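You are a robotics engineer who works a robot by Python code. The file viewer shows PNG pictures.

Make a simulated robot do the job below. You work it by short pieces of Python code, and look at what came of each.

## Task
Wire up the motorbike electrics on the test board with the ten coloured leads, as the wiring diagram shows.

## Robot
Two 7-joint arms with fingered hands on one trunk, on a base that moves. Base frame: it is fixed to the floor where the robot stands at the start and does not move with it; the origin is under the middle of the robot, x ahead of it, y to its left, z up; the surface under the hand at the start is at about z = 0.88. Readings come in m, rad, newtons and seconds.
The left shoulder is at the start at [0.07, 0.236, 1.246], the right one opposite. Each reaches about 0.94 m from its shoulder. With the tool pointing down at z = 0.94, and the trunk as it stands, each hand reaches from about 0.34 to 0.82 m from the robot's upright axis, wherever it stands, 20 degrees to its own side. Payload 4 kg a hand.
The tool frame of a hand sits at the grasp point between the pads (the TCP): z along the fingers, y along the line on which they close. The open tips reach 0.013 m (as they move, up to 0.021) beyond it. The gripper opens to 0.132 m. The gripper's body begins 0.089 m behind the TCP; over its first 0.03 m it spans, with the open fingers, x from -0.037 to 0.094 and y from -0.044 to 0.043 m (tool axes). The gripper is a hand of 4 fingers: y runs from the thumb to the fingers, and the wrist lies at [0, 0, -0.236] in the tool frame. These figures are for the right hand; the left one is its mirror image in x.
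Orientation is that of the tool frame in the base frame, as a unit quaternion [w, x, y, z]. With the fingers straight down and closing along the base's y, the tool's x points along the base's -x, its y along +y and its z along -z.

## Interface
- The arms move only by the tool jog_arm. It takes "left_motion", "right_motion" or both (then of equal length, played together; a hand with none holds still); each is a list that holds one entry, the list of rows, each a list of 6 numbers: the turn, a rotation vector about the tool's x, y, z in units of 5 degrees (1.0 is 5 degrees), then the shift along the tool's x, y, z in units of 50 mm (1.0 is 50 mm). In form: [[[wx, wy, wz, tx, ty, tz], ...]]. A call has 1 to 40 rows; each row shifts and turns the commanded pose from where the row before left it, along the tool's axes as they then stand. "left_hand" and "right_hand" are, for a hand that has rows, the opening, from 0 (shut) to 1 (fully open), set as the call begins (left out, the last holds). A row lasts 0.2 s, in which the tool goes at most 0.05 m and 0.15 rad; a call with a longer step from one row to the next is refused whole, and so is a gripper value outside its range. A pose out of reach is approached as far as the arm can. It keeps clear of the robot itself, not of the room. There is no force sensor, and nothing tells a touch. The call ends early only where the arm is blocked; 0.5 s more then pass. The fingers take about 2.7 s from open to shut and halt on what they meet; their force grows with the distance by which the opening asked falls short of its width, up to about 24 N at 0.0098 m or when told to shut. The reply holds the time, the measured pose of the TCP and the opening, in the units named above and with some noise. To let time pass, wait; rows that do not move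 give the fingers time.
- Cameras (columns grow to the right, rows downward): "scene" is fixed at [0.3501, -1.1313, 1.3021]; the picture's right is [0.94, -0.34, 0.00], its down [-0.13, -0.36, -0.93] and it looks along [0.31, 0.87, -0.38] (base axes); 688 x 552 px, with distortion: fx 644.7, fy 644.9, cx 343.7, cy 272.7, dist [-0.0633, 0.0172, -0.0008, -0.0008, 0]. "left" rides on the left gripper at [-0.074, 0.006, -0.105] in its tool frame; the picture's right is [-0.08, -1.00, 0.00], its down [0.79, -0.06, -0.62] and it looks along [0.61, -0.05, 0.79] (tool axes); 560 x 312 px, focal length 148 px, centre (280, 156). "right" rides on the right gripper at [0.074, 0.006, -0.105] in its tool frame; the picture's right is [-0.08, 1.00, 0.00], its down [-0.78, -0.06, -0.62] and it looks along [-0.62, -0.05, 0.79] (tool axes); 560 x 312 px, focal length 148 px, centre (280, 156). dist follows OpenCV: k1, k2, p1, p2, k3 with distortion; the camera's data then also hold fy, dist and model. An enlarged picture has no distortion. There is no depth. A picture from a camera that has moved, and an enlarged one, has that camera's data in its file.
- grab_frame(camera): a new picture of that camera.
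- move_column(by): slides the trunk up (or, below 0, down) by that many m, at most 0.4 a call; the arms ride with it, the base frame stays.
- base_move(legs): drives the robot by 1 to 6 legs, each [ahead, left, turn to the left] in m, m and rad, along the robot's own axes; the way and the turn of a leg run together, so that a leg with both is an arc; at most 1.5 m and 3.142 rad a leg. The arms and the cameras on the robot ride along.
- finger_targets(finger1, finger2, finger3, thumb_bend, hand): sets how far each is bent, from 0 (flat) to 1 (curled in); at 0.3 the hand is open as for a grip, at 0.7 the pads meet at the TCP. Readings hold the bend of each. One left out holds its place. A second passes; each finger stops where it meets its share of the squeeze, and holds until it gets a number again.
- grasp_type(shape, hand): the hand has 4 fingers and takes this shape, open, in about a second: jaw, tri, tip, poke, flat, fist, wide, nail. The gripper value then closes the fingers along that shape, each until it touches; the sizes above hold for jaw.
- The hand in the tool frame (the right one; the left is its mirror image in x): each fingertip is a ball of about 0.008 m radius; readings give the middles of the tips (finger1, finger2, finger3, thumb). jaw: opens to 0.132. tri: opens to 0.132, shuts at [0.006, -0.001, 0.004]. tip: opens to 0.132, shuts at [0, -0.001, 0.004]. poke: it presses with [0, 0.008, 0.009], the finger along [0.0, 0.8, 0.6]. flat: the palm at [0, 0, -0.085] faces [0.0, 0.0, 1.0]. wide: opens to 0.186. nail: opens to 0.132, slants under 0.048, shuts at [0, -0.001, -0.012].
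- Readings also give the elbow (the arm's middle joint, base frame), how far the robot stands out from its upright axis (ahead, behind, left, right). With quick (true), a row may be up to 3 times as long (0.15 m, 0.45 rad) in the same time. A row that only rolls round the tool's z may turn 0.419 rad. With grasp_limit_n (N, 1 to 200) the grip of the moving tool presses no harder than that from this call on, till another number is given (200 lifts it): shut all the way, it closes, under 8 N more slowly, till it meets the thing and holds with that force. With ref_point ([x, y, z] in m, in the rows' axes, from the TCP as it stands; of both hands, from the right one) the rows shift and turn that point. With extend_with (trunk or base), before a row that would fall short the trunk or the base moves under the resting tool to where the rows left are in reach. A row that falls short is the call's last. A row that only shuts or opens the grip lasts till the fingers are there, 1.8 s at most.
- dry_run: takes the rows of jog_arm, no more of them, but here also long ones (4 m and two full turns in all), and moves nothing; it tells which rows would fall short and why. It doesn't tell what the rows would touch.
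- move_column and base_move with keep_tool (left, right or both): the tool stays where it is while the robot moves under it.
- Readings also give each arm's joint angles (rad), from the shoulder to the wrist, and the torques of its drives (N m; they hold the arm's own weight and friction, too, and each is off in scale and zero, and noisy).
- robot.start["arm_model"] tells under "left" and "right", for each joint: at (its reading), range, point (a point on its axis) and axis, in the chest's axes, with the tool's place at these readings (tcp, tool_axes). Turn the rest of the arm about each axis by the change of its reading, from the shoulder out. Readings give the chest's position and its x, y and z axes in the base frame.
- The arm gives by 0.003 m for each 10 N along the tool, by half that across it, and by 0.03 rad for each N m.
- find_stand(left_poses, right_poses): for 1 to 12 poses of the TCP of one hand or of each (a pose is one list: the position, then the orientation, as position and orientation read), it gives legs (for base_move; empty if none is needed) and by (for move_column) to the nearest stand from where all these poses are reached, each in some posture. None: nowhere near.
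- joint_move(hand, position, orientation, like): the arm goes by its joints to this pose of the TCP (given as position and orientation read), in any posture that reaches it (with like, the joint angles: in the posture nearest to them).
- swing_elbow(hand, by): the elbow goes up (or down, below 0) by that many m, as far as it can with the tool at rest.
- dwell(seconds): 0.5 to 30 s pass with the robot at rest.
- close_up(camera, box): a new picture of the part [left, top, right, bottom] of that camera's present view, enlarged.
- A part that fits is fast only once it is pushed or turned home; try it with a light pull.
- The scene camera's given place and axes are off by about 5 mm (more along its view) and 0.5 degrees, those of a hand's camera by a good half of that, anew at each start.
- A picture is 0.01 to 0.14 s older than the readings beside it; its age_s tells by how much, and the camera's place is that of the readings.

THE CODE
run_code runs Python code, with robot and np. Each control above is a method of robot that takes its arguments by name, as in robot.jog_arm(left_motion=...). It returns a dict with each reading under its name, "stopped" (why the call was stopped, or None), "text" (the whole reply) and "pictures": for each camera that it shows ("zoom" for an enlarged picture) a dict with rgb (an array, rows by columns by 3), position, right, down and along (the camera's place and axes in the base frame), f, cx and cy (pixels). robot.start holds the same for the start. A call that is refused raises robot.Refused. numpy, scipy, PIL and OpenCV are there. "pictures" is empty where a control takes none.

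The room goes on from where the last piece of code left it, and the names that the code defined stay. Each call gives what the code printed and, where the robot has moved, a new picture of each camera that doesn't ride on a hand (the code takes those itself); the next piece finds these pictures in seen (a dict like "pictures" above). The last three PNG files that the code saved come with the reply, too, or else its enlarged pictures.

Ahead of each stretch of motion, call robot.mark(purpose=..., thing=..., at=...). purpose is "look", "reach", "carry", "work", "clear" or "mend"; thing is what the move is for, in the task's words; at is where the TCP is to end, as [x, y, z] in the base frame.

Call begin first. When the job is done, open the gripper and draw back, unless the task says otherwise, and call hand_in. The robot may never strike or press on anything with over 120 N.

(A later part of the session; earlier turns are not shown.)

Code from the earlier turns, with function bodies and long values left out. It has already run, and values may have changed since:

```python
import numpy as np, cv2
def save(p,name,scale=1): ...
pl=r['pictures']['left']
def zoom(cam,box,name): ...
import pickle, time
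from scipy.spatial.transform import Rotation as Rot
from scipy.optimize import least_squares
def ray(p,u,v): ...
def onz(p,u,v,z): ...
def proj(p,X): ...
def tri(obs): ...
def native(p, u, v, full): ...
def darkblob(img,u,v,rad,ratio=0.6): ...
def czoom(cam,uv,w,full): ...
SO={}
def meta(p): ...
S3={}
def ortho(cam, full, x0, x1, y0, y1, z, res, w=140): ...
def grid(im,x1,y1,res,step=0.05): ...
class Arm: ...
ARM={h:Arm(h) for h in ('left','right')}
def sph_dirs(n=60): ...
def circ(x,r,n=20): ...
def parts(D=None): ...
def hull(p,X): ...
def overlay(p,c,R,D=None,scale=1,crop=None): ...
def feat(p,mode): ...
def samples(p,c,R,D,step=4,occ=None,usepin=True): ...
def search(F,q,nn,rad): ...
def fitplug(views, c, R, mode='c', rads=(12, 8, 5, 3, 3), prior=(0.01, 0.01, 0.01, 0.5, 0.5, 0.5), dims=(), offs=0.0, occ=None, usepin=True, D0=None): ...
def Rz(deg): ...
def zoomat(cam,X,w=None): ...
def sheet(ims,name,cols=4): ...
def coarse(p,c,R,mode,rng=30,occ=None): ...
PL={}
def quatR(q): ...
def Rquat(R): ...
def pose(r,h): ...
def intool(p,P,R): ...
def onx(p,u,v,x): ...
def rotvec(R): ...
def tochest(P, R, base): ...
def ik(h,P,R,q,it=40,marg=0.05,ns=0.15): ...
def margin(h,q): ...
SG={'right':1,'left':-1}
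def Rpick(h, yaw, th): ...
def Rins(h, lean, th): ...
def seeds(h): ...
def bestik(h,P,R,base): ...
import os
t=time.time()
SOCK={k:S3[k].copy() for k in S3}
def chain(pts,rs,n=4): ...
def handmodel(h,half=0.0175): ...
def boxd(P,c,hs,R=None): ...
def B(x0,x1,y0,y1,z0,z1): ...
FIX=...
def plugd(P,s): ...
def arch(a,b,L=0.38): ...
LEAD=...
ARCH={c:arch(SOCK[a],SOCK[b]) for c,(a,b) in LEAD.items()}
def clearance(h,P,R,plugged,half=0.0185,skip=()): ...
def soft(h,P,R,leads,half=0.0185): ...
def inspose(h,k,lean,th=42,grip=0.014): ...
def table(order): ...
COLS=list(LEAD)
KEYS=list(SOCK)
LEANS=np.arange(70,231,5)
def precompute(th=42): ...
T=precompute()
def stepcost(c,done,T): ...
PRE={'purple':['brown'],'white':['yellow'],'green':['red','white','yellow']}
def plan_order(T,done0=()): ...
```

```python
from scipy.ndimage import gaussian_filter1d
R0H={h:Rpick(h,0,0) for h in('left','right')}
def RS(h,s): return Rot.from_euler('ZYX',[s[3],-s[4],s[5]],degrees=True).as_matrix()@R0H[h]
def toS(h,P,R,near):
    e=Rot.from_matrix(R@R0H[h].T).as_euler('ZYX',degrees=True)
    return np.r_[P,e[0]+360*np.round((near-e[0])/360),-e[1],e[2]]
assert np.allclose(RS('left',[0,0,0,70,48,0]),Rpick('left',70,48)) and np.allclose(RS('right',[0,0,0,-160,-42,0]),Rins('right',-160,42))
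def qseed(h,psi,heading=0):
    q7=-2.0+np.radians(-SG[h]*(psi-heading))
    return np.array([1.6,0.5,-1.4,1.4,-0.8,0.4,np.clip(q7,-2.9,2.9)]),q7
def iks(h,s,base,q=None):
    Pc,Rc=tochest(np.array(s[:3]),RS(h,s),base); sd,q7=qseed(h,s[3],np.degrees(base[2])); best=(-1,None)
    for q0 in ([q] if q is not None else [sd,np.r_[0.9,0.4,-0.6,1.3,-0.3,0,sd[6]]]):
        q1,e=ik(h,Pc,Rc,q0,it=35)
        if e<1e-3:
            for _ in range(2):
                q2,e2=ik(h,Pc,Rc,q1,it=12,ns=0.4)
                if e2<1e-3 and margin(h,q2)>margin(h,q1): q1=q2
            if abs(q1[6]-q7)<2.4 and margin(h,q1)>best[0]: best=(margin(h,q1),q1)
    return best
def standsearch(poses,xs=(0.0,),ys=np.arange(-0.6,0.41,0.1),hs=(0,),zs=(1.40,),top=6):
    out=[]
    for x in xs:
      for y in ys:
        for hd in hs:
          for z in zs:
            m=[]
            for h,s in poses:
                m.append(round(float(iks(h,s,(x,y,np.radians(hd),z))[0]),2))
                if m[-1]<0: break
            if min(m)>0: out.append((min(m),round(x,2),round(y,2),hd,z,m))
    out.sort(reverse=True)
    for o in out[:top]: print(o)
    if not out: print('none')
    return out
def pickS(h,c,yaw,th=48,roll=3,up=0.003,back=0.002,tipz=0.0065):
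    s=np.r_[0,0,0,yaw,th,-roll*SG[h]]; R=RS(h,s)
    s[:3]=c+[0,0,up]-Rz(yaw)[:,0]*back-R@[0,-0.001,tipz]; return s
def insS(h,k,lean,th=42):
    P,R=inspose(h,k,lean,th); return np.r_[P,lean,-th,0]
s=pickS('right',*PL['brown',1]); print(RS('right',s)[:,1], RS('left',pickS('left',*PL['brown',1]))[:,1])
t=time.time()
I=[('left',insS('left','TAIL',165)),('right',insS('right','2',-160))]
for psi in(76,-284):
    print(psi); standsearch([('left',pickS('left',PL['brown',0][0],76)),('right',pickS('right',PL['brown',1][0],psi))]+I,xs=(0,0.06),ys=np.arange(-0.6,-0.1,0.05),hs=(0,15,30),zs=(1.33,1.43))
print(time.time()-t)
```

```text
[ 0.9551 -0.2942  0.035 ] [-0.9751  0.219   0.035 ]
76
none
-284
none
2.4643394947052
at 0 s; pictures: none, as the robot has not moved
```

```python
def pickS(h,c,yaw,th=48,roll=3,up=0.003,back=0.002,tipz=0.0065):
    a=Rz(yaw)[:,0]; R=Rot.from_rotvec(a*np.radians(-roll*SG[h])).as_matrix()@Rpick(h,yaw,th)
    return toS(h,c+[0,0,up]-a*back-R@[0,-0.001,tipz],R,yaw)
print(RS('right',pickS('right',*PL['brown',1]))[:,1])
ys=np.arange(-0.6,0.21,0.1); print(ys)
for name,h,s in [('Lpick','left',pickS('left',PL['brown',0][0],76)),('Rpick','right',pickS('right',PL['brown',1][0],76)),('Rpick-284','right',pickS('right',PL['brown',1][0],-284)),('Lins',)+I[0],('Rins',)+I[1]]:
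    for z in(1.25,1.43):
      for hd in (0,30):
        print('%-10s'%name,z,'%3d'%hd,np.array([iks(h,s,(0.0,y,np.radians(hd),z))[0] for y in ys]).round(2))
```

```text
[ 0.9651 -0.2566  0.0523]
[-0.6 -0.5 -0.4 -0.3 -0.2 -0.1 -0.   0.1  0.2]
Lpick      1.25   0 [ 0.05 -1.   -1.   -1.   -1.   -1.   -1.   -1.   -1.  ]
Lpick      1.25  30 [ 0.18  0.12 -1.   -1.   -1.   -1.   -1.   -1.   -1.  ]
Lpick      1.43   0 [ 0.14  0.05 -1.   -1.   -1.   -1.   -1.   -1.   -1.  ]
Lpick      1.43  30 [ 0.06 -1.   -1.   -1.   -1.   -1.   -1.   -1.   -1.  ]
Rpick      1.25   0 [-1.    0.14  0.1   0.05 -1.   -1.   -1.   -1.   -1.  ]
Rpick      1.25  30 [ 0.2   0.07 -1.   -1.   -1.   -1.   -1.   -1.    0.05]
Rpick      1.43   0 [-1 -1 -1 -1 -1 -1 -1 -1 -1]
Rpick      1.43  30 [ 0.15  0.06 -1.   -1.   -1.   -1.   -1.   -1.   -1.  ]
Rpick-284  1.25   0 [-1.    0.22  0.49  0.52  0.52  0.57  0.65  0.63  0.48]
Rpick-284  1.25  30 [0.6  0.48 0.4  0.37 0.38 0.37 0.49 0.65 0.72]
Rpick-284  1.43   0 [-1.   -1.    0.33  0.61  0.82  0.81  0.84  0.78  0.29]
Rpick-284  1.43  30 [0.52 0.78 0.83 0.79 0.78 0.79 0.79 0.77 0.82]
Lins       1.25   0 [ 0.56  0.47  0.4   0.29 -1.   -1.   -1.   -1.   -1.  ]
Lins       1.25  30 [ 0.45  0.21 -1.   -1.   -1.   -1.   -1.   -1.   -1.  ]
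Lins       1.43   0 [ 0.86  0.85  0.59  0.3  -1.   -1.   -1.   -1.   -1.  ]
Lins       1.43  30 [ 0.4   0.19 -1.   -1.   -1.   -1.   -1.   -1.   -1.  ]
Rins       1.25   0 [0.32 0.31 0.24 0.27 0.39 0.59 0.87 0.8  0.42]
Rins       1.25  30 [ 0.05 -1.   -1.    0.05  0.25  0.26  0.31  0.4   0.17]
Rins       1.43   0 [ 0.75  0.61  0.57  0.6   0.71  0.9   1.19  0.85 -1.  ]
Rins       1.43  30 [ 0.42  0.34  0.35  0.44  0.63  0.59  0.38 -1.   -1.  ]
at 0 s; pictures: none, as the robot has not moved
```

```python
for h in('right','left'):
    q=np.array(robot.start[h+'_joint angles']); p0=ARM[h].fk(q)[0]
    for d in(-0.5,0.5):
        q2=q.copy(); q2[6]+=d; p,R,_=ARM[h].fk(q2); print(h,q2[6],toS(h,p,R,-180 if h=='right' else 0)[3:])
    for psi in (-90,-45,0,45,90):
        m,q=bestik(h,np.array([0.62,-0.236*SG[h],0.9]),Rpick(h,psi,48),(0,0,0,1.43)); print(h,psi,round(m,2),q)
```

```text
right 0.6080000000000001 [-151.3985   -0.2902    0.222 ]
right 1.608 [-208.6952   -0.3435   -0.1242]
right -90 0.35 [ 0.9109 -0.053  -0.9403  0.4073 -0.6486 -1.6079 -1.949 ]
right -45 0.48 [ 0.8973  0.4007 -1.4485  1.2635 -0.9872 -1.3572 -1.8233]
right 0 0.83 [ 0.056   0.4253 -0.4365  1.6251  0.0426 -0.7603  2.1402]
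right 45 0.77 [ 0.4117  0.768  -0.7048  1.3404 -0.6287 -0.0449  2.2292]
right 90 0.46 [ 1.1342  0.4621 -1.9885  0.4913 -0.5451  1.1011  2.0471]
left -2.814 [-28.5378   0.2302   0.2378]
left -1.814 [28.7586  0.3245 -0.0652]
left -90 0.45 [ 1.1326  0.4596 -1.9909  0.4846 -0.542   1.1065  2.0486]
left -45 0.77 [ 0.4118  0.768  -0.7047  1.3384 -0.6286 -0.0424  2.2284]
left 0 0.83 [ 0.0555  0.4254 -0.435   1.6244  0.0407 -0.7587  2.1412]
left 45 0.48 [ 0.8985  0.4014 -1.4508  1.2634 -0.9856 -1.3548 -1.8228]
left 90 0.35 [ 0.9109 -0.0524 -0.9406  0.4071 -0.6464 -1.6064 -1.9512]
at 0 s; pictures: none, as the robot has not moved
```

```python
def qseed(h,psi,heading=0):
    ps=SG[h]*(psi-heading)   # right: about -20..360
    q7=1.108-np.radians(ps-180)-0.7
    return np.array([1.4,0.5,-1.4,1.3,-0.8,0.3*np.sin(np.radians(ps))*3,np.clip(q7,-2.6,2.6)]),q7
def insS(h,k,l,th=42):
    psi=SG[h]*(360-l); P,R=inspose(h,k,psi,th); return np.r_[P,psi,-th,0]
I=[('left',insS('left','TAIL',165)),('right',insS('right','2',160))]
for name,h,s in [('Lpick','left',pickS('left',PL['brown',1][0],-284)),('Rpick','right',pickS('right',PL['brown',0][0],76)),('Lins',)+I[0],('Rins',)+I[1]]:
    for z in(1.25,1.43):
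      for hd in (0,20):
        print('%-10s'%name,z,'%3d'%hd,np.array([iks(h,s,(0.0,y,np.radians(hd),z))[0] for y in ys]).round(2))
o=standsearch([('left',pickS('left',PL['brown',1][0],-284)),('right',pickS('right',PL['brown',0][0],76))]+I,xs=(0,0.05),ys=np.arange(-0.6,-0.25,0.05),hs=(0,10,20),zs=(1.33,1.43))
```

```text
Lpick      1.25   0 [ 0.05 -1.   -1.   -1.   -1.   -1.   -1.   -1.   -1.  ]
Lpick      1.25  20 [ 0.23  0.14  0.05 -1.   -1.   -1.   -1.   -1.   -1.  ]
Lpick      1.43   0 [ 0.26  0.2   0.34  0.13 -1.   -1.   -1.   -1.   -1.  ]
Lpick      1.43  20 [ 0.23 -1.   -1.   -1.   -1.   -1.   -1.   -1.   -1.  ]
Rpick      1.25   0 [-1.    0.26  0.5   0.49  0.48  0.53  0.62  0.61  0.48]
Rpick      1.25  20 [0.4  0.53 0.43 0.4  0.43 0.48 0.49 0.63 0.83]
Rpick      1.43   0 [-1.   -1.    0.4   0.68  0.8   0.83  0.86  0.83  0.64]
Rpick      1.43  20 [0.22 0.6  0.81 0.84 0.84 0.86 0.9  0.9  0.79]
Lins       1.25   0 [ 0.46  0.36  0.32  0.29 -1.   -1.   -1.   -1.   -1.  ]
Lins       1.25  20 [ 0.5   0.43  0.17 -1.   -1.   -1.   -1.   -1.   -1.  ]
Lins       1.43   0 [ 0.86  0.85  0.58  0.29 -1.   -1.   -1.   -1.   -1.  ]
Lins       1.43  20 [ 0.63  0.41  0.15 -1.   -1.   -1.   -1.   -1.   -1.  ]
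Rins       1.25   0 [0.29 0.31 0.25 0.27 0.39 0.59 0.87 0.81 0.42]
Rins       1.25  20 [ 0.18 -1.   -1.    0.08  0.25  0.39  0.44  0.57  0.47]
Rins       1.43   0 [ 0.75  0.61  0.57  0.6   0.71  0.91  1.12  0.85 -1.  ]
Rins       1.43  20 [ 0.51  0.41  0.39  0.46  0.61  0.85  0.78  0.58 -1.  ]
(0.35, 0.05, np.float64(-0.45), 10, 1.43, [0.35, 0.58, 0.57, 0.37])
(0.35, 0.05, np.float64(-0.5), 10, 1.43, [0.35, 0.44, 0.7, 0.4])
(0.35, 0.05, np.float64(-0.55), 20, 1.43, [0.35, 0.52, 0.63, 0.37])
(0.34, 0.05, np.float64(-0.6), 20, 1.43, [0.44, 0.34, 0.73, 0.43])
(0.34, 0, np.float64(-0.4), 0, 1.43, [0.34, 0.4, 0.58, 0.57])
(0.34, 0, np.float64(-0.5), 10, 1.43, [0.34, 0.35, 0.63, 0.5])
at 0 s; pictures: none, as the robot has not moved
```

```python
cur=dict(robot.start); PSI={'right':180.,'left':-360.}; LOG=[]
def upd(r):
    global cur
    cur={**cur,**{k:v for k,v in r.items() if k!='pictures'}}
    for h in PSI: PSI[h]=toS(h,*pose(cur,h),PSI[h])[3]
    LOG.append(cur)
    if r.get('stopped'): print('STOPPED:',r['stopped'])
    return r
def S_(h): return toS(h,*pose(cur,h),PSI[h])
def basenow():
    x,y,hd=cur['robot x, y, heading']; c=cur['chest position']; ax=np.array(cur['chest axes'])
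    return (c[0],c[1],np.arctan2(ax[0][1],ax[0][0]),c[2])
def status():
    print('t',cur['time_s'],'base',cur['robot x, y, heading'],'chest',cur['chest position'])
    for h in('left','right'): print(h,S_(h).round(4),'open',cur[h+'_opening'],'q',np.round(cur[h+'_joint angles'],2))
def drive(x,y,hd=0,**k):
    bx,by,bh=cur['robot x, y, heading']; d=np.array([x-bx,y-by]); dh=np.radians(hd)-bh
    # a leg with a turn is an arc: aim the chord
    a=-(bh+dh/2); d=np.array([[np.cos(a),-np.sin(a)],[np.sin(a),np.cos(a)]])@d
    if abs(dh)>1e-3: d*=(dh/2)/np.sin(dh/2)
    else: dh=0
    for h in PSI:
        if not k: PSI[h]+=np.degrees(dh)
    return upd(robot.base_move(legs=[[float(d[0]),float(d[1]),float(dh)]],**k))
robot.mark(purpose='reach',thing='brown lead',at=[0.622,-0.188,0.905])
upd(robot.grasp_type(shape='tip',hand='left')); upd(robot.grasp_type(shape='tip',hand='right'))
upd(robot.move_column(by=0.185))
r=drive(0.03,-0.42); status(); print(r['text']); print(r['pictures'].keys())
for h in('left','right'): save(robot.grab_frame(camera=h)['pictures'][h],h+'.png',2)
```

```text
t 7.4 base [0.0247, -0.4197, -0.008] chest [0.0287, -0.4167, 1.4293]
left [   0.5259   -0.152     1.3994 -360.344    -0.1139   -0.2295] open 0.1318 q [ 2.66  0.57 -2.33  1.7  -1.47  0.83 -2.32]
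right [  0.5607  -0.5736   1.3108 179.5414   0.1137   0.2296] open 0.132 q [ 2.24  0.45 -1.96  1.65 -1.46  0.59  1.11]
time_s: 7.4
left_position: [0.5259, -0.152, 1.3994]
left_orientation: [-0.001, 0.003, 1.0, -0.002]
left_opening: 0.1318
left_shape: tip
left_bend: [0.01, 0.3, 0.01, 0.3]
left_fingertips: [[-0.0229, 0.1018, -0.0111], [0.0005, 0.0736, 0.0054], [0.0226, 0.102, -0.0118], [-0.0005, -0.0762, 0.0045]]
left_joint angles: [2.656, 0.574, -2.328, 1.702, -1.466, 0.833, -2.32]
left_joint torques: [20.24, -5.15, 8.38, -6.51, 0.24, -0.04, 0.07]
left_elbow: [0.256, -0.0184, 1.6879]
right_position: [0.5607, -0.5736, 1.3108]
right_orientation: [-0.001, 0.004, 1.0, -0.002]
right_opening: 0.132
right_shape: tip
right_bend: [0.03, 0.3, 0.03, 0.3]
right_fingertips: [[0.0228, 0.0996, -0.0091], [0.0002, 0.0741, 0.0053], [-0.0232, 0.0996, -0.0095], [-0.0002, -0.076, 0.0042]]
right_joint angles: [2.243, 0.45, -1.963, 1.646, -1.463, 0.586, 1.107]
right_joint torques: [23.13, 0.9, 5.58, -7.86, -0.12, 0.03, -0.15]
right_elbow: [0.3534, -0.7845, 1.6215]
trunk travel left (down, up): [-0.908, 0.032]
robot x, y, heading: [0.0247, -0.4197, -0.008]
stands out: [0.6, 0.288, 0.493, 0.435]
chest position: [0.0287, -0.4167, 1.4293]
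chest axes: [[1.0, -0.0079, -0.0035], [0.0079, 1.0, -0.0025], [0.0035, 0.0025, 1.0]]
dict_keys([])
at 7 s; pictures: scene, left.png, right.png
```

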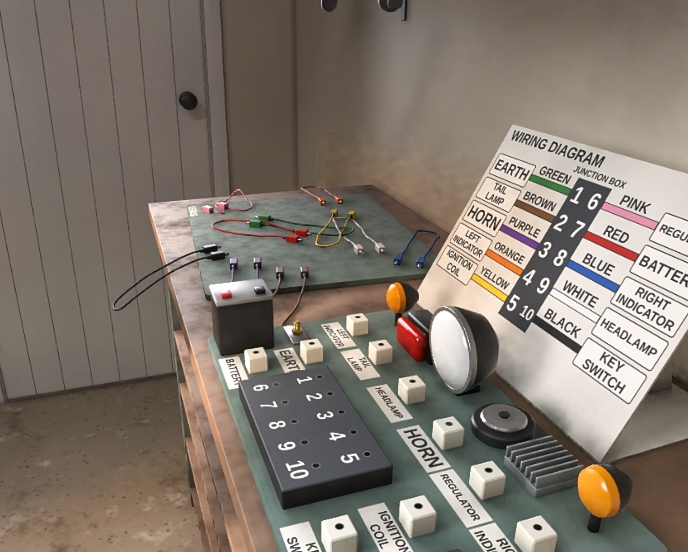

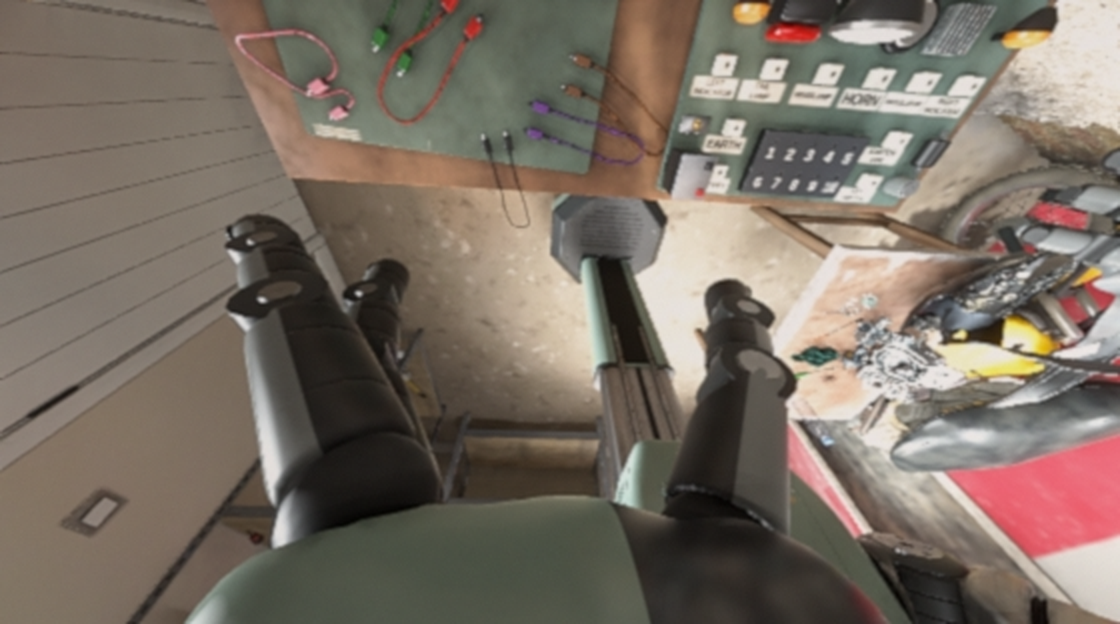

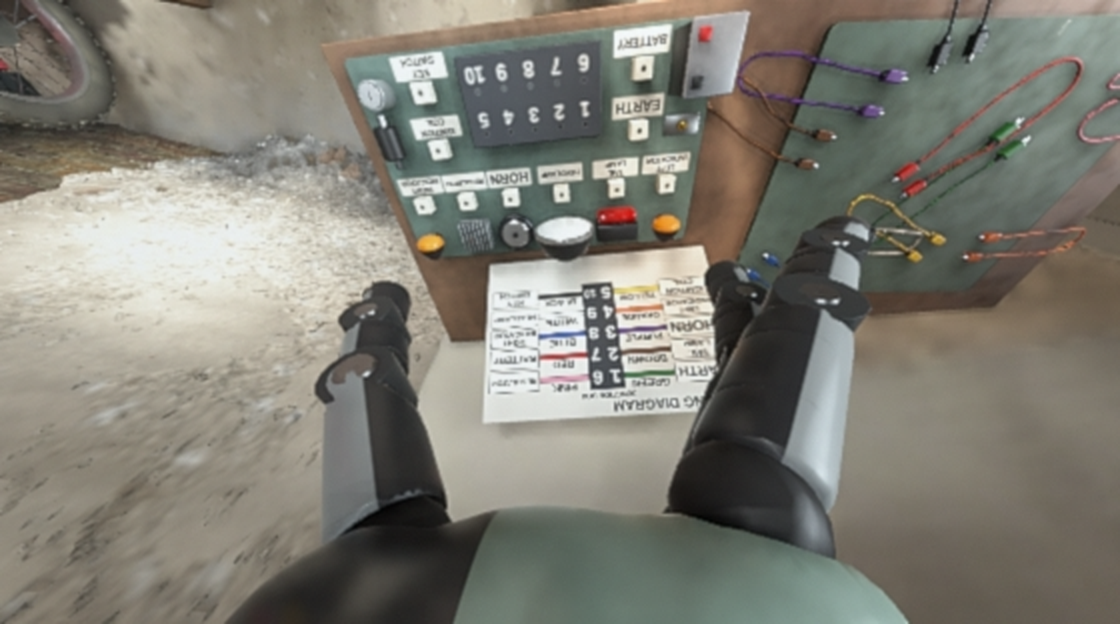

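```python
CAL={c:np.zeros(6) for c in('scene','left','right')}
def camR(p): return np.stack([p['right'],p['down'],p['along']],1)
def fix(p,cam,x=None):
    x=CAL[cam] if x is None else x
    U,_,V=np.linalg.svd(camR(p)); R=U@V; q=dict(p); R2=R@Rot.from_rotvec(x[3:6]).as_matrix()
    q['position']=np.array(p['position'])+R@x[:3]; q['right'],q['down'],q['along']=R2.T; q['cam']=cam; q['raw']=p.get('raw',meta(p)); return q
def grab(cam): return fix(robot.grab_frame(camera=cam)['pictures'][cam],cam)
def zoomat(cam,X,w=None):
    full=grab(cam); return fix(czoom(cam,proj(full,X)[0],w or (114 if cam=='scene' else 93),full),cam)
OBS=[]  # cam, shot id, key, raw meta, u, v
for k in SO:
    OBS.append(('scene','s',k)+SO[k][0])
    if len(SO[k])>1: OBS.append(('right','r0',k)+SO[k][1])
def findhole(p,X,srch=0.006):
    # top-down patch round the hole, ring template
    res=0.0001; n=int((srch+0.006)/res); g=(np.arange(2*n+1)-n)*res
    XX,YY=np.meshgrid(X[0]+g,X[1]+g,indexing='ij'); uv=proj(p,np.stack([XX,YY,np.full_like(XX,X[2])],-1).reshape(-1,3)).astype(np.float32)
    im=cv2.remap(np.log(p['rgb'].astype(np.float32).mean(2)+10),uv[:,0].reshape(XX.shape),uv[:,1].reshape(XX.shape),cv2.INTER_LINEAR)
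    m=39; rr=np.hypot(*np.meshgrid(np.arange(-m,m+1),np.arange(-m,m+1)))*res
    t=np.clip((rr-0.0031)/0.0006,-.5,.5).astype(np.float32); mask=(rr<0.0038).astype(np.float32)
    s=cv2.matchTemplate(im,t,cv2.TM_CCOEFF_NORMED,mask=mask); s=np.nan_to_num(s,nan=0,posinf=0,neginf=0)
    i,j=np.unravel_index(s.argmax(),s.shape); Y=np.array([X[0]+g[i+m],X[1]+g[j+m],X[2]])
    return proj(p,Y)[0],float(s.max()),Y
def obs_sockets(cam,shot,keys=None,srch=0.008,thr=0.8,show=None):
    full=grab(cam); tiles=[]; H,W=full['rgb'].shape[:2]
    for k in keys or SOCK:
        if (SOCK[k]-full['position'])@full['along']<0.03: continue
        uv=proj(full,SOCK[k])[0]
        if not(6<uv[0]<W-6 and 6<uv[1]<H-6): continue
        p=zoomat(cam,SOCK[k]); q,s,Y=findhole(p,SOCK[k],srch)
        if s>thr: OBS.append((cam,shot,k,p['raw'],q[0],q[1]))
        t=cv2.getRectSubPix(p['rgb'],(100,100),(float(q[0]),float(q[1]))); cv2.circle(t,(50,50),1,(0,255,0) if s>thr else (255,0,0),-1); cv2.putText(t,'%s %.2f'%(k,s),(2,12),0,0.4,(255,255,0)); tiles.append(t)
    return tiles
def bundle(verbose=True):
    cams=list(CAL); shots=sorted({o[1] for o in OBS if o[0]!='scene'}); n0=18+60
    x0=np.r_[np.concatenate([CAL[c] for c in cams]),np.concatenate([SOCK[k] for k in KEYS]),np.zeros(6*len(shots))]
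    U=[np.linalg.svd(camR(o[3])) for o in OBS]; Rr=np.array([u[0]@u[2] for u in U]); Pp=np.array([o[3]['position'] for o in OBS])
    ci=np.array([cams.index(o[0]) for o in OBS]); ki=np.array([KEYS.index(o[2]) for o in OBS]); si=np.array([shots.index(o[1]) if o[0]!='scene' else len(shots) for o in OBS])
    xy=np.array([[(o[4]-o[3]['cx'])/o[3]['f'],(o[5]-o[3]['cy'])/o[3]['f']] for o in OBS]); f=np.array([o[3]['f'] for o in OBS])[:,None]
    def parts_(x):
        C=x[:18].reshape(3,6); X=x[18:n0].reshape(20,3); N=np.vstack([x[n0:].reshape(-1,6),np.zeros(6)])
        d=C[ci]+N[si]; Q=np.einsum('nij,ni->nj',Rr,X[ki]-Pp)-d[:,:3]; Q=Rot.from_rotvec(-d[:,3:]).apply(Q)
        return (Q[:,:2]/Q[:,2:]-xy)*f,C,X,N
    sig=np.array([[.005]*3+[.009]*3,[.003]*3+[.005]*3,[.003]*3+[.005]*3])
    def res(x):
        e,C,X,N=parts_(x); e=e.ravel()/0.6; e=np.sign(e)*2*np.sqrt(np.log1p((e/2)**2))
        return np.r_[e,(C/sig).ravel(),(N[:-1]/np.array([.0005]*3+[.0015]*3)).ravel(),(X[:,2]-X[:,2].mean())/0.0001]
    s=least_squares(res,x0,x_scale=1e-3); e,C,X,N=parts_(s.x)
    cov=np.linalg.inv(s.jac.T@s.jac); sd=np.sqrt(np.diag(cov))
    for i,c in enumerate(cams): CAL[c]=C[i].copy()
    for i,k in enumerate(KEYS): SOCK[k]=X[i].copy()
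    if verbose:
        for i,c in enumerate(cams): print(c,(C[i]*1000).round(1),'sd',(sd[i*6:i*6+6]*1000).round(1))
        for i,sh in enumerate(shots): print(sh,(si==i).sum(),'rms',np.sqrt((e[si==i]**2).mean()).round(2),(N[i]*1000).round(1))
        print('scene rms',np.sqrt((e[si==len(shots)]**2).mean()).round(2),'socket1',SOCK['1'],'sd',(sd[18:21]*1000).round(2))
    return e
t=obs_sockets('left','l1',srch=0.012)+obs_sockets('right','r1',srch=0.012); sheet(t,'t.png',10)
e=bundle()
for k in KEYS: print(k,SOCK[k])
zoom('right',[150,15,250,100],'coil')
```

```text
scene [  1.    2.5   2.8   0.7   0.8 -11.2] sd [2.7 2.2 2.5 0.8 2.  1.1]
left [1.3 2.6 0.4 0.8 1.3 3.3] sd [2.1 2.1 2.1 2.5 2.2 2.3]
right [ 1.1  1.2  1.  -0.4  1.7 -1.1] sd [2.  2.1 2.1 1.7 1.7 1.9]
l1 20 rms 0.11 [0.  0.1 0.  0.1 0.1 0.3]
r0 18 rms 0.09 [-0.  -0.1  0.2  0.1  0.4 -0.3]
r1 20 rms 0.12 [ 0.   0.1 -0.2 -0.1 -0.2  0.2]
scene rms 0.08 socket1 [ 0.5399 -0.535   0.9168] sd [2.14 2.04 2.31]
1 [ 0.5399 -0.535   0.9168]
2 [ 0.54   -0.571   0.9168]
3 [ 0.5401 -0.6071  0.9168]
4 [ 0.5402 -0.643   0.9168]
5 [ 0.5404 -0.6791  0.9168]
6 [ 0.4899 -0.5352  0.9168]
7 [ 0.49   -0.5712  0.9168]
8 [ 0.4901 -0.6072  0.9168]
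9 [ 0.4902 -0.6432  0.9168]
10 [ 0.4903 -0.6792  0.9168]
EARTH [ 0.5546 -0.4569  0.9168]
TAIL [ 0.6348 -0.4867  0.9168]
HEAD [ 0.635  -0.5767  0.9168]
LIND [ 0.6345 -0.4066  0.9168]
HORN [ 0.6353 -0.6617  0.9168]
COIL [ 0.5556 -0.757   0.9168]
REG [ 0.6355 -0.7367  0.9168]
RIND [ 0.6358 -0.8117  0.9168]
BAT [ 0.4846 -0.4572  0.9168]
KEY [ 0.4856 -0.7572  0.9168]
at 7 s; pictures: t.png, coil.png
```

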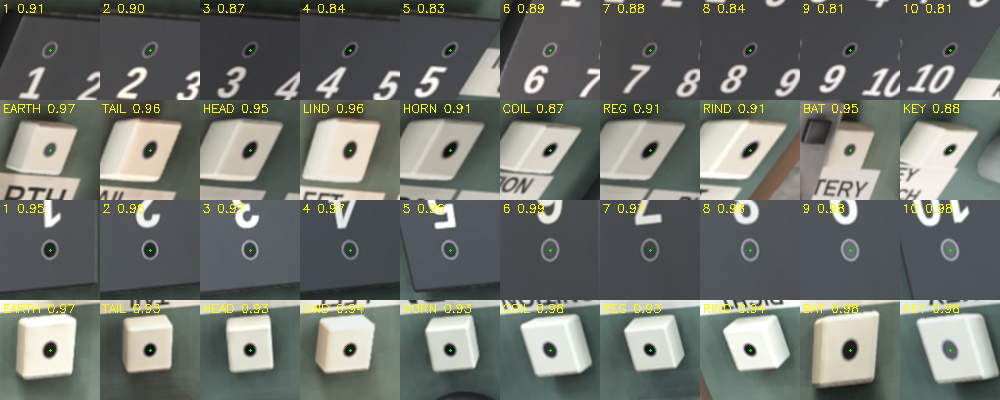

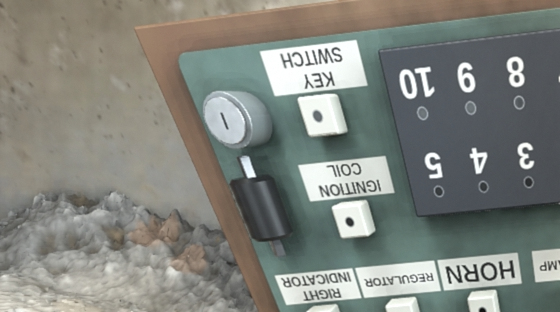

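```python
FIX['coil']=B(.52,.59,-.84,-.805,.8,.93); FIX['key']=B(.465,.505,-.84,-.80,.8,.935)
def makepath(h,ways,v=0.04,w=0.135,rnd=0.25,ramp=2.5,start=None):
    W=np.array([S_(h) if start is None else start]+[np.array(x,float) for x in ways])
    D=[W[0]]
    for a,b in zip(W[:-1],W[1:]):
        ang=np.linalg.norm(np.radians(b[3:]-a[3:])); n=max(int(np.ceil(max(np.linalg.norm(b[:3]-a[:3])/v,ang/w)*40)),4)
        D+=[a+(b-a)*t for t in np.linspace(0,1,n+1)[1:]]
    D=np.array(D)
    if rnd>0 and len(W)>2:
        sg=rnd*40; m=min(int(4*sg),len(D)-1)
        E=np.vstack([2*D[0]-D[m:0:-1],D,2*D[-1]-D[-2:-m-2:-1]]); D=gaussian_filter1d(E,sg,axis=0,truncate=m/sg,mode='nearest')[m:-m]; D[0]=W[0]; D[-1]=W[-1]
    Rs=Rot.from_euler('ZYX',D[:,3:]*[1,-1,1],degrees=True); da=(Rs[:-1].inv()*Rs[1:]).magnitude()
    s=np.r_[0,np.cumsum(np.maximum(np.maximum(np.linalg.norm(np.diff(D[:,:3],axis=0),axis=1)/v,da/w),1e-9))]
    return D,s
def profile(n,ramp):
    t=np.arange(n)+0.5; vel=np.minimum(1,np.minimum(t,n-t)/ramp); vel=vel**1.0
    return np.r_[0,np.cumsum(vel)]/vel.sum(),vel.max()/vel.sum()
def sample(D,s,n,ramp):
    u,_=profile(n,ramp); return np.stack([np.interp(u*s[-1],s,D[:,i]) for i in range(6)],1)
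def torows(h,Q):
    rows=[]
    for a,b in zip(Q[:-1],Q[1:]):
        Ra,Rb=RS(h,a),RS(h,b); rows.append([float(x) for x in np.r_[np.degrees(rotvec(Ra.T@Rb))/5,Ra.T@(b[:3]-a[:3])/0.05]])
    return rows
def plan(left=None,right=None,ramp=2.0,nmin=1,**k):
    P={h:makepath(h,w_,**k) for h,w_ in(('left',left),('right',right)) if w_ is not None}
    n=nmin
    while any(profile(n,ramp)[1]*s[-1]>1.0 for D,s in P.values()): n+=1
    return {h:sample(D,s,n,ramp) for h,(D,s) in P.items()}
def armspheres(h,q,base):
    p,R,P=ARM[h].fk(q); Bm=Rz(np.degrees(base[2])); o=np.array([base[0],base[1],base[3]])
    return np.array(chain([Bm@P[i]+o for i in(2,3,4,5,6)],[.06,.06,.05,.045,.04],4))
def sim(Qs,base=None,q0=None,plugged=(),half=0.02,quiet=False):
    base=base or basenow(); n=len(next(iter(Qs.values()))); out={}; Ws={}
    for h in('left','right'):
        q=np.array(cur[h+'_joint angles']) if q0 is None else q0[h]; Q=Qs.get(h,np.tile(S_(h),(n,1))); ms=[];cl=[];Ws[h]=[]; HM=handmodel(h,half)
        for s in Q:
            R=RS(h,s); e=0
            if h in Qs: q,e=ik(h,*tochest(s[:3],R,base),q,it=14,marg=0.01,ns=0.1)
            ms.append(margin(h,q) if e<2e-3 else -e); cl.append(clearance(h,s[:3],R,plugged,half))
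            Ws[h].append(np.vstack([np.c_[HM[:,:3]@R.T+s[:3],HM[:,3]],armspheres(h,q,base)]))
        out[h]=q
        if h in Qs and not quiet:
            i=int(np.argmin([c[0] for c in cl])); print(h,'rows',n-1,'joint margin',np.round(ms[::max(1,n//10)]+[ms[-1]],2),'clear %.3f %s at %d'%(cl[i]+(i,)),'q',q.round(2))
    dd=[(np.linalg.norm(a[:,None,:3]-b[None,:,:3],axis=2)-a[:,None,3]-b[None,:,3]).min() for a,b in zip(Ws['left'],Ws['right'])]
    if not quiet: print('arm-arm %.3f at %d, end %.3f'%(min(dd),int(np.argmin(dd)),dd[-1]))
    return out
def dry(Qs):
    for h in Qs:
        Q=Qs[h]
    st=1 if len(Q)<=41 else 2
    kw={h+'_motion':[torows(h,np.vstack([Qs[h][:-1:st],Qs[h][-1:]]))] for h in Qs}
    r=robot.dry_run(**kw); print('dry:',r['text'][:900]); return r
def run(Qs,**kw):
    rows={h:torows(h,Q) for h,Q in Qs.items()}; n=len(next(iter(rows.values()))); k=int(np.ceil(n/40)); cut=np.linspace(0,n,k+1).astype(int)
    for a,b in zip(cut[:-1],cut[1:]):
        for h in Qs: PSI[h]=Qs[h][b][3]
        r=upd(robot.jog_arm(**{h+'_motion':[rows[h][a:b]] for h in rows},**kw))
        if r.get('stopped'): break
    for h in Qs:
        d=S_(h)-Qs[h][-1]; print(h,'at',S_(h).round(4),'err mm',(d[:3]*1000).round(1),'deg',d[3:].round(2),'open',cur[h+'_opening'],'t',cur['time_s'])
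    return r
def backoff(h,s,d,up=0): 
    s=np.array(s,float); s[:3]+=-RS(h,s)[:,2]*d+[0,0,up]; return s
def fitlying(cams,c,yaw,col,zfree=False,rng=20,occ=None):
    mode='i' if col in('black','white') else 'c'; V=[zoomat(k,c) for k in cams]
    uvs=[coarse(p,c,Rz(yaw),mode,rng if k=='scene' else rng*2,occ) for p,k in zip(V,cams)]
    if zfree and len(V)>1: c1,e=tri([(p,*uv) for p,uv in zip(V,uvs)])
    else: c1=onz(V[0],*uvs[0],c[2])
    c1,R1,_,O,e=fitplug(V,c1,Rz(yaw),mode,rads=(6,4,3,3),prior=(.01,.01,.01 if zfree else .0003,.02,.02,.3),offs=0.0005,occ=occ,usepin=False)
    ang=Rot.from_matrix(R1).as_euler('ZYX',degrees=True); print(col,c1,ang.round(1),'offs',np.round(np.array(O[1:])*1000,1).tolist(),'e %.2f'%e)
    return c1,ang[0],[overlay(p,c1+o,R1,scale=2,crop=300) for p,o in zip(V,O)]
ims=[]
for key in [('brown',0),('brown',1),('purple',0),('purple',1)]:
    c,a,im=fitlying(('right','left','scene'),PL[key][0]+[0.002,0,-0.002],PL[key][1],key[0],True); PL[key]=(c,a); ims+=im
sheet(ims,'t.png',3)
g=pickS('left',PL['brown',1][0],PL['brown',1][1]-360)
pre=backoff('left',g,0.03,0.02)
Q=plan(left=[backoff('left',g,0.05,0.12),pre],rnd=1.5); sim(Q); dry(Q)
```

```text
brown [ 0.5864 -0.1754  0.897 ] [76.4  0.7 -0.2] offs [[-0.1, -0.0, 0.0], [0.2, -0.0, 0.0]] e 0.54
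brown [ 0.6252 -0.1851  0.8971] [74.   0.7 -0.8] offs [[-0.0, -0.0, 0.0], [0.2, -0.0, 0.0]] e 0.61
purple [ 0.5216 -0.1128  0.897 ] [78.5  0.9  0.4] offs [[-0.1, -0.0, 0.0], [0.4, -0.1, -0.0]] e 0.59
purple [ 0.5606 -0.1213  0.8968] [77.6  0.8  0.5] offs [[-0.1, -0.1, -0.0], [0.4, -0.1, -0.0]] e 0.55
left rows 16 joint margin [0.03 0.05 0.1  0.14 0.16 0.17 0.17 0.16 0.13 0.11 0.08 0.04 0.01 0.01 0.01 0.01 0.01 0.01] clear 0.050 bench at 16 q [ 1.36 -0.24 -2.51  0.8  -1.46 -0.06 -0.68]
arm-arm -0.002 at 12, end 0.077
dry: every row is in reach
left fingertips at the last pose, as now bent (base frame): [[0.522, -0.18, 0.976], [0.546, -0.191, 0.946], [0.511, -0.209, 0.941], [0.69, -0.233, 0.939]]
at 7 s; pictures: scene, t.png
```

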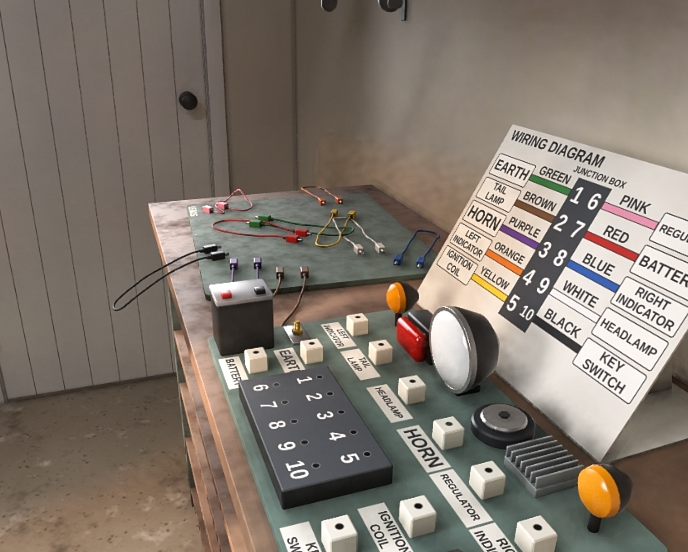

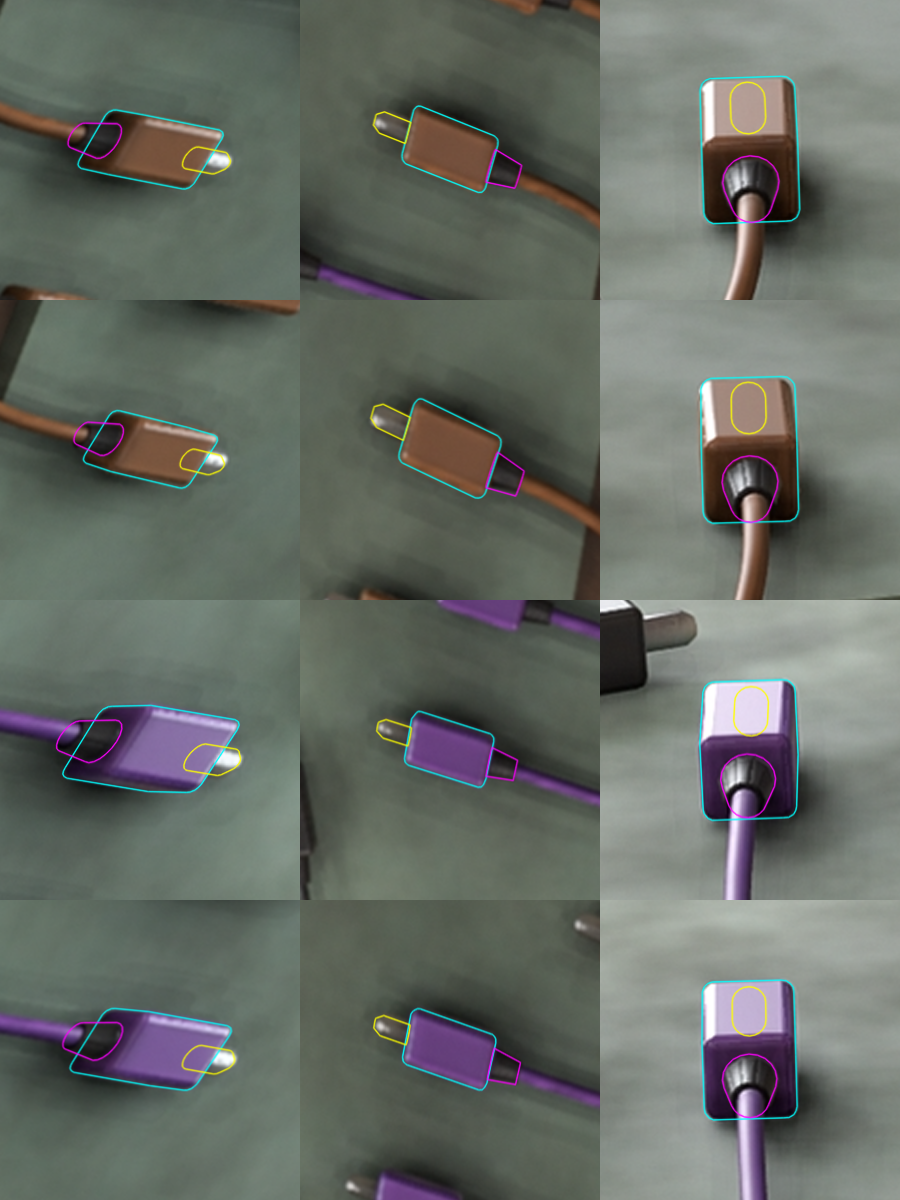

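```python
print(iks('left',g,basenow()),bestik('left',g[:3],RS('left',g),basenow()))
for q in (iks('left',g,basenow())[1],bestik('left',g[:3],RS('left',g),basenow())[1]):
    if q is not None: print(ARM['left'].fk(q)[2][3:]+np.array(cur['chest position']))
wait=np.array([0.54,-0.62,1.13,115,35,0])
Q=plan(left=[backoff('left',g,0.05,0.12),pre],right=[wait],rnd=1.5); sim(Q); r=dry(Q); print({k:v for k,v in r.items() if k!='text'})
Q2=plan(left=[backoff('left',g,0.05,0.12),pre,g],right=[wait],rnd=0.5); sim(Q2); r=dry(Q2)
```

```text
(np.float64(0.25381353707076615), array([ 0.7719,  0.0751, -0.873 ,  0.7843, -1.1815, -1.7533, -1.6644])) (np.float64(0.24796783896283348), array([ 0.7831,  0.0675, -0.8793,  0.7621, -1.2181, -1.7438, -1.6263]))
[[ 0.3524 -0.1795  1.1954]
 [ 0.594  -0.2971  1.1101]
 [ 0.5819 -0.3581  1.0622]
 [ 0.5909 -0.3183  1.0254]]
[[ 0.3549 -0.1823  1.1982]
 [ 0.5966 -0.2982  1.1108]
 [ 0.5816 -0.3582  1.0623]
 [ 0.5907 -0.3183  1.0255]]
left rows 16 joint margin [0.03 0.05 0.1  0.14 0.16 0.17 0.17 0.16 0.13 0.11 0.08 0.04 0.01 0.01 0.01 0.01 0.01 0.01] clear 0.050 bench at 16 q [ 1.36 -0.24 -2.51  0.8  -1.46 -0.06 -0.68]
right rows 16 joint margin [0.06 0.09 0.11 0.13 0.14 0.15 0.17 0.18 0.19 0.21 0.23 0.25 0.27 0.3  0.33 0.35 0.35 0.35] clear 0.125 head at 16 q [ 1.75  0.82 -1.96  1.54 -1.12  0.72  1.93]
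arm-arm 0.074 at 14, end 0.082
dry: every row is in reach
left fingertips at the last pose, as now bent (base frame): [[0.522, -0.18, 0.976], [0.546, -0.191, 0.946], [0.511, -0.209, 0.941], [0.69, -0.233, 0.939]]
right fingertips at the last pose, as now bent (base frame): [[0.624, -0.567, 1.151], [0.605, -0.588, 1.126], [0.64, -0.601, 1.125], [0.47, -0.652, 1.127]]
{'stopped': None, 'every row is in reach': '', 'left fingertips at the last pose, as now bent (base frame)': [[0.522, -0.18, 0.976], [0.546, -0.191, 0.946], [0.511, -0.209, 0.941], [0.69, -0.233, 0.939]], 'right fingertips at the last pose, as now bent (base frame)': [[0.624, -0.567, 1.151], [0.605, -0.588, 1.126], [0.64, -0.601, 1.125], [0.47, -0.652, 1.127]], 'pictures': {}}
left rows 18 joint margin [0.03 0.05 0.1  0.14 0.16 0.17 0.17 0.16 0.14 0.11 0.09 0.05 0.01 0.01 0.01 0.01 0.02 0.04 0.04 0.04] clear 0.010 bench at 18 q [ 1.21 -0.21 -2.41  0.57 -1.43 -0.22 -0.83]
right rows 18 joint margin [0.06 0.09 0.11 0.13 0.14 0.15 0.16 0.17 0.18 0.2  0.21 0.22 0.24 0.26 0.28 0.3  0.33 0.35 0.35 0.35] clear 0.125 head at 18 q [ 1.75  0.82 -1.96  1.54 -1.12  0.71  1.92]
arm-arm 0.055 at 14, end 0.105
dry: every row is in reach
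left fingertips at the last pose, as now bent (base frame): [[0.527, -0.158, 0.936], [0.551, -0.169, 0.907], [0.517, -0.187, 0.902], [0.695, -0.211, 0.9]]
right fingertips at the last pose, as now bent (base frame): [[0.624, -0.567, 1.151], [0.605, -0.588, 1.127], [0.64, -0.601, 1.125], [0.47, -0.652, 1.127]]
at 7 s; pictures: scene
```

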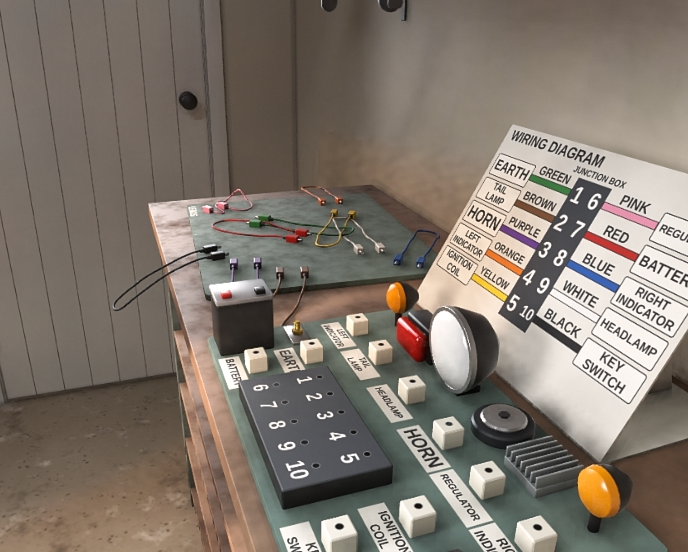

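```python
robot.mark(purpose='reach',thing='brown lead, first plug',at=[float(x) for x in g[:3]])
r=run(Q,left_hand=0.17,right_hand=0.17); status()
print(cur['left_fingertips'],cur['left_bend'],cur['right_fingertips'],cur['right_bend'],cur['left_elbow'],cur['right_elbow'])
for h in('left','right'): save(r['pictures'][h] if h in r['pictures'] else grab(h),h+'.png',2)
save(zoomat('scene',S_('left')[:3]+[0,-0.03,0.03],200),'z.png')
```

```text
left at [   0.6154   -0.2163    0.9477 -289.7299   48.1392    4.8406] err mm [-2.  -3.1  3.2] deg [-0.39  0.23  0.36] open 0.0227 t 11.8
right at [  0.5389  -0.6213   1.1314 115.0426  35.2302  -0.069 ] err mm [-1.1 -1.3  1.4] deg [ 0.04  0.23 -0.07] open 0.0222 t 11.8
t 11.8 base [0.0246, -0.42, -0.008] chest [0.0289, -0.4228, 1.4305]
left [   0.6154   -0.2163    0.9477 -289.7299   48.1392    4.8406] open 0.0227 q [ 1.41 -0.24 -2.55  0.89 -1.44 -0.02 -0.62]
right [  0.5389  -0.6213   1.1314 115.0426  35.2302  -0.069 ] open 0.0222 q [ 1.81  0.83 -2.03  1.59 -1.04  0.73  1.98]
[[-0.0224, 0.1005, -0.0097], [0.0004, 0.0189, 0.0055], [0.023, 0.1008, -0.0102], [0.0, -0.0212, 0.0042]] [0.02, 0.63, 0.02, 0.63] [[0.0235, 0.1029, -0.0119], [-0.0002, 0.0184, 0.0045], [-0.0226, 0.1033, -0.0122], [-0.0005, -0.0212, 0.0035]] [0.01, 0.63, 0.01, 0.63] [0.4214, -0.2886, 1.3511] [0.3408, -0.8979, 1.4746]
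at 12 s; pictures: scene, left.png, right.png, z.png
```

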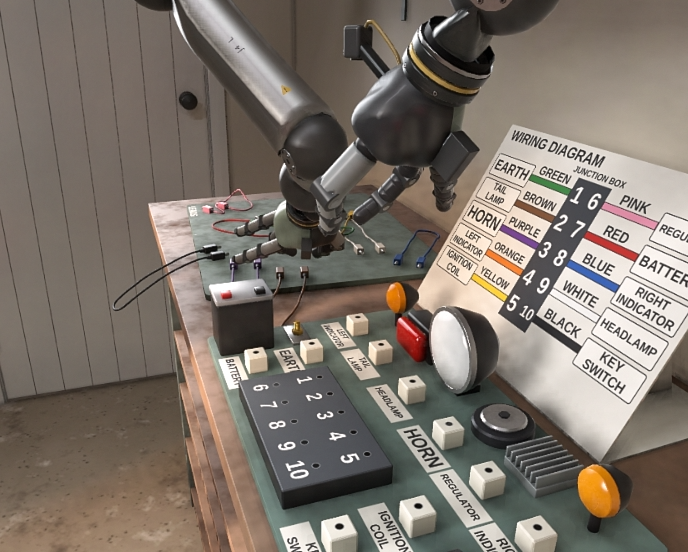

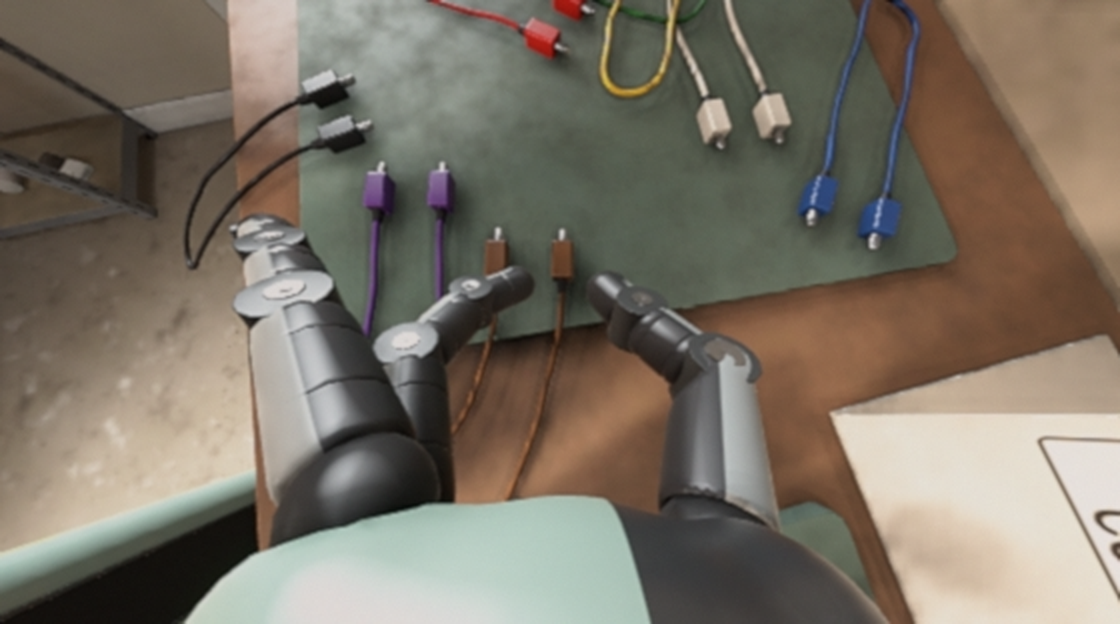

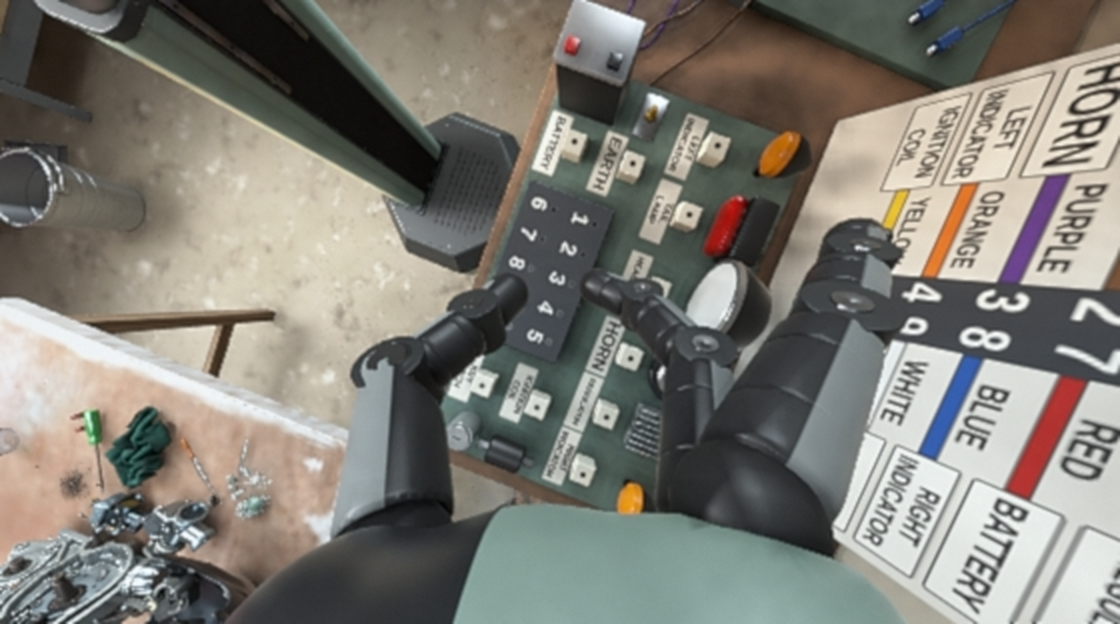

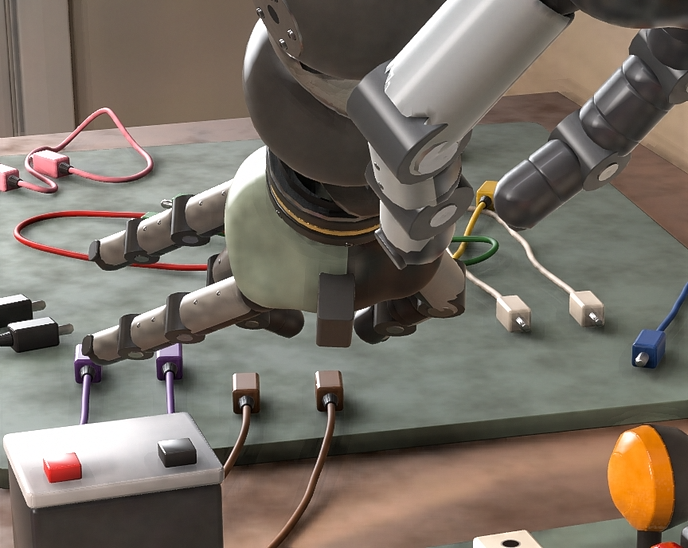

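```python
t=obs_sockets('right','r2',srch=0.005,thr=0.85); sheet(t,'t0.png',10)
e=bundle()
def tips(h): P,R=pose(cur,h); return np.array(cur[h+'_fingertips'])@R.T+P
def drawball(im,p,X,r,col=(0,255,0),scale=1):
    uv,_=hull(p,X+r*sph_dirs(300)); cv2.polylines(im,[np.round(((uv+.5)*scale-.5)*16).astype(np.int32)],True,col,1,cv2.LINE_AA,4)
def occfingers(p,X):
    # is the point hidden by a finger of either hand?
    o=np.array(p['position']); d=X-o; L=np.linalg.norm(d); d/=L
    S=OCC; v=S[:,:3]-o; t=v@d; dist=np.linalg.norm(v-t[:,None]*d,axis=1)
    return bool(np.any((dist<S[:,3]+0.0012)&(t<L+0.004)&(t>0.03)))
def setocc():
    global OCC
    out=[]
    for h in('left','right'):
        P,R=pose(cur,h); F=np.array(cur[h+'_fingertips']); S=[]
        for tip,s in((F[1],1),(F[3],-1)):
            half=abs(tip[1]); S+=chain([(0,s*.034,-.089),(0,s*(.040+(half-.0175)*.45),-.043),(0,s*(.033+(half-.0175)*.75),-.011),(0,tip[1],tip[2])],[.012,.011,.0095,.008],8)
        S=np.array(S); out.append(np.c_[S[:,:3]@R.T+P,S[:,3]])
    OCC=np.vstack(out)
setocc(); ims=[]
for key in [('brown',1),('purple',0),('purple',1)]:
    c,a,im=fitlying(('left','scene'),PL[key][0],PL[key][1],key[0],True,occ=occfingers); PL[key]=(c,a); ims+=im
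sheet(ims,'t.png',4)
ims=[]
for h in('left','right'):
    T_=tips(h); p=zoomat(h,(T_[1]+T_[3])/2,140); im=cv2.resize(p['rgb'],None,fx=2,fy=2,interpolation=cv2.INTER_CUBIC)
    for i in(1,3): drawball(im,p,T_[i],0.008,scale=2)
    ims.append(im)
sheet(ims,'t2.png',1)
```

```text
scene [ -0.5   1.1   3.7   0.6   1.8 -10.6] sd [1.6 1.5 2.  0.7 1.8 1. ]
left [-0.3  3.1 -0.3  1.   0.8  4.1] sd [1.4 1.9 1.7 2.3 2.1 2.2]
right [ 3.   1.6  0.4  0.2  1.  -1.1] sd [1.2 1.  1.7 1.4 1.5 1.8]
l1 20 rms 0.11 [-0.   0.1 -0.   0.1  0.1  0.4]
r0 18 rms 0.09 [-0.1 -0.   0.2 -0.3  0.2  0.4]
r1 20 rms 0.13 [ 0.   0.1 -0.4  0.2 -0.6  0.7]
r2 17 rms 0.08 [ 0.2 -0.   0.2  0.1  0.6 -1.1]
scene rms 0.08 socket1 [ 0.5395 -0.5334  0.9177] sd [1.04 1.1  1.94]
brown [ 0.6253 -0.1855  0.8983] [76.   0.7 -0.2] offs [[-0.2, 0.2, 0.2]] e 0.70
purple [ 0.5212 -0.112   0.8955] [79.2  1.2  0.6] offs [[0.5, -0.1, 0.0]] e 0.57
purple [ 0.5605 -0.1207  0.8957] [78.4  0.6  0.3] offs [[0.3, 0.0, 0.2]] e 0.62
at 12 s; pictures: t0.png, t.png, t2.png
```

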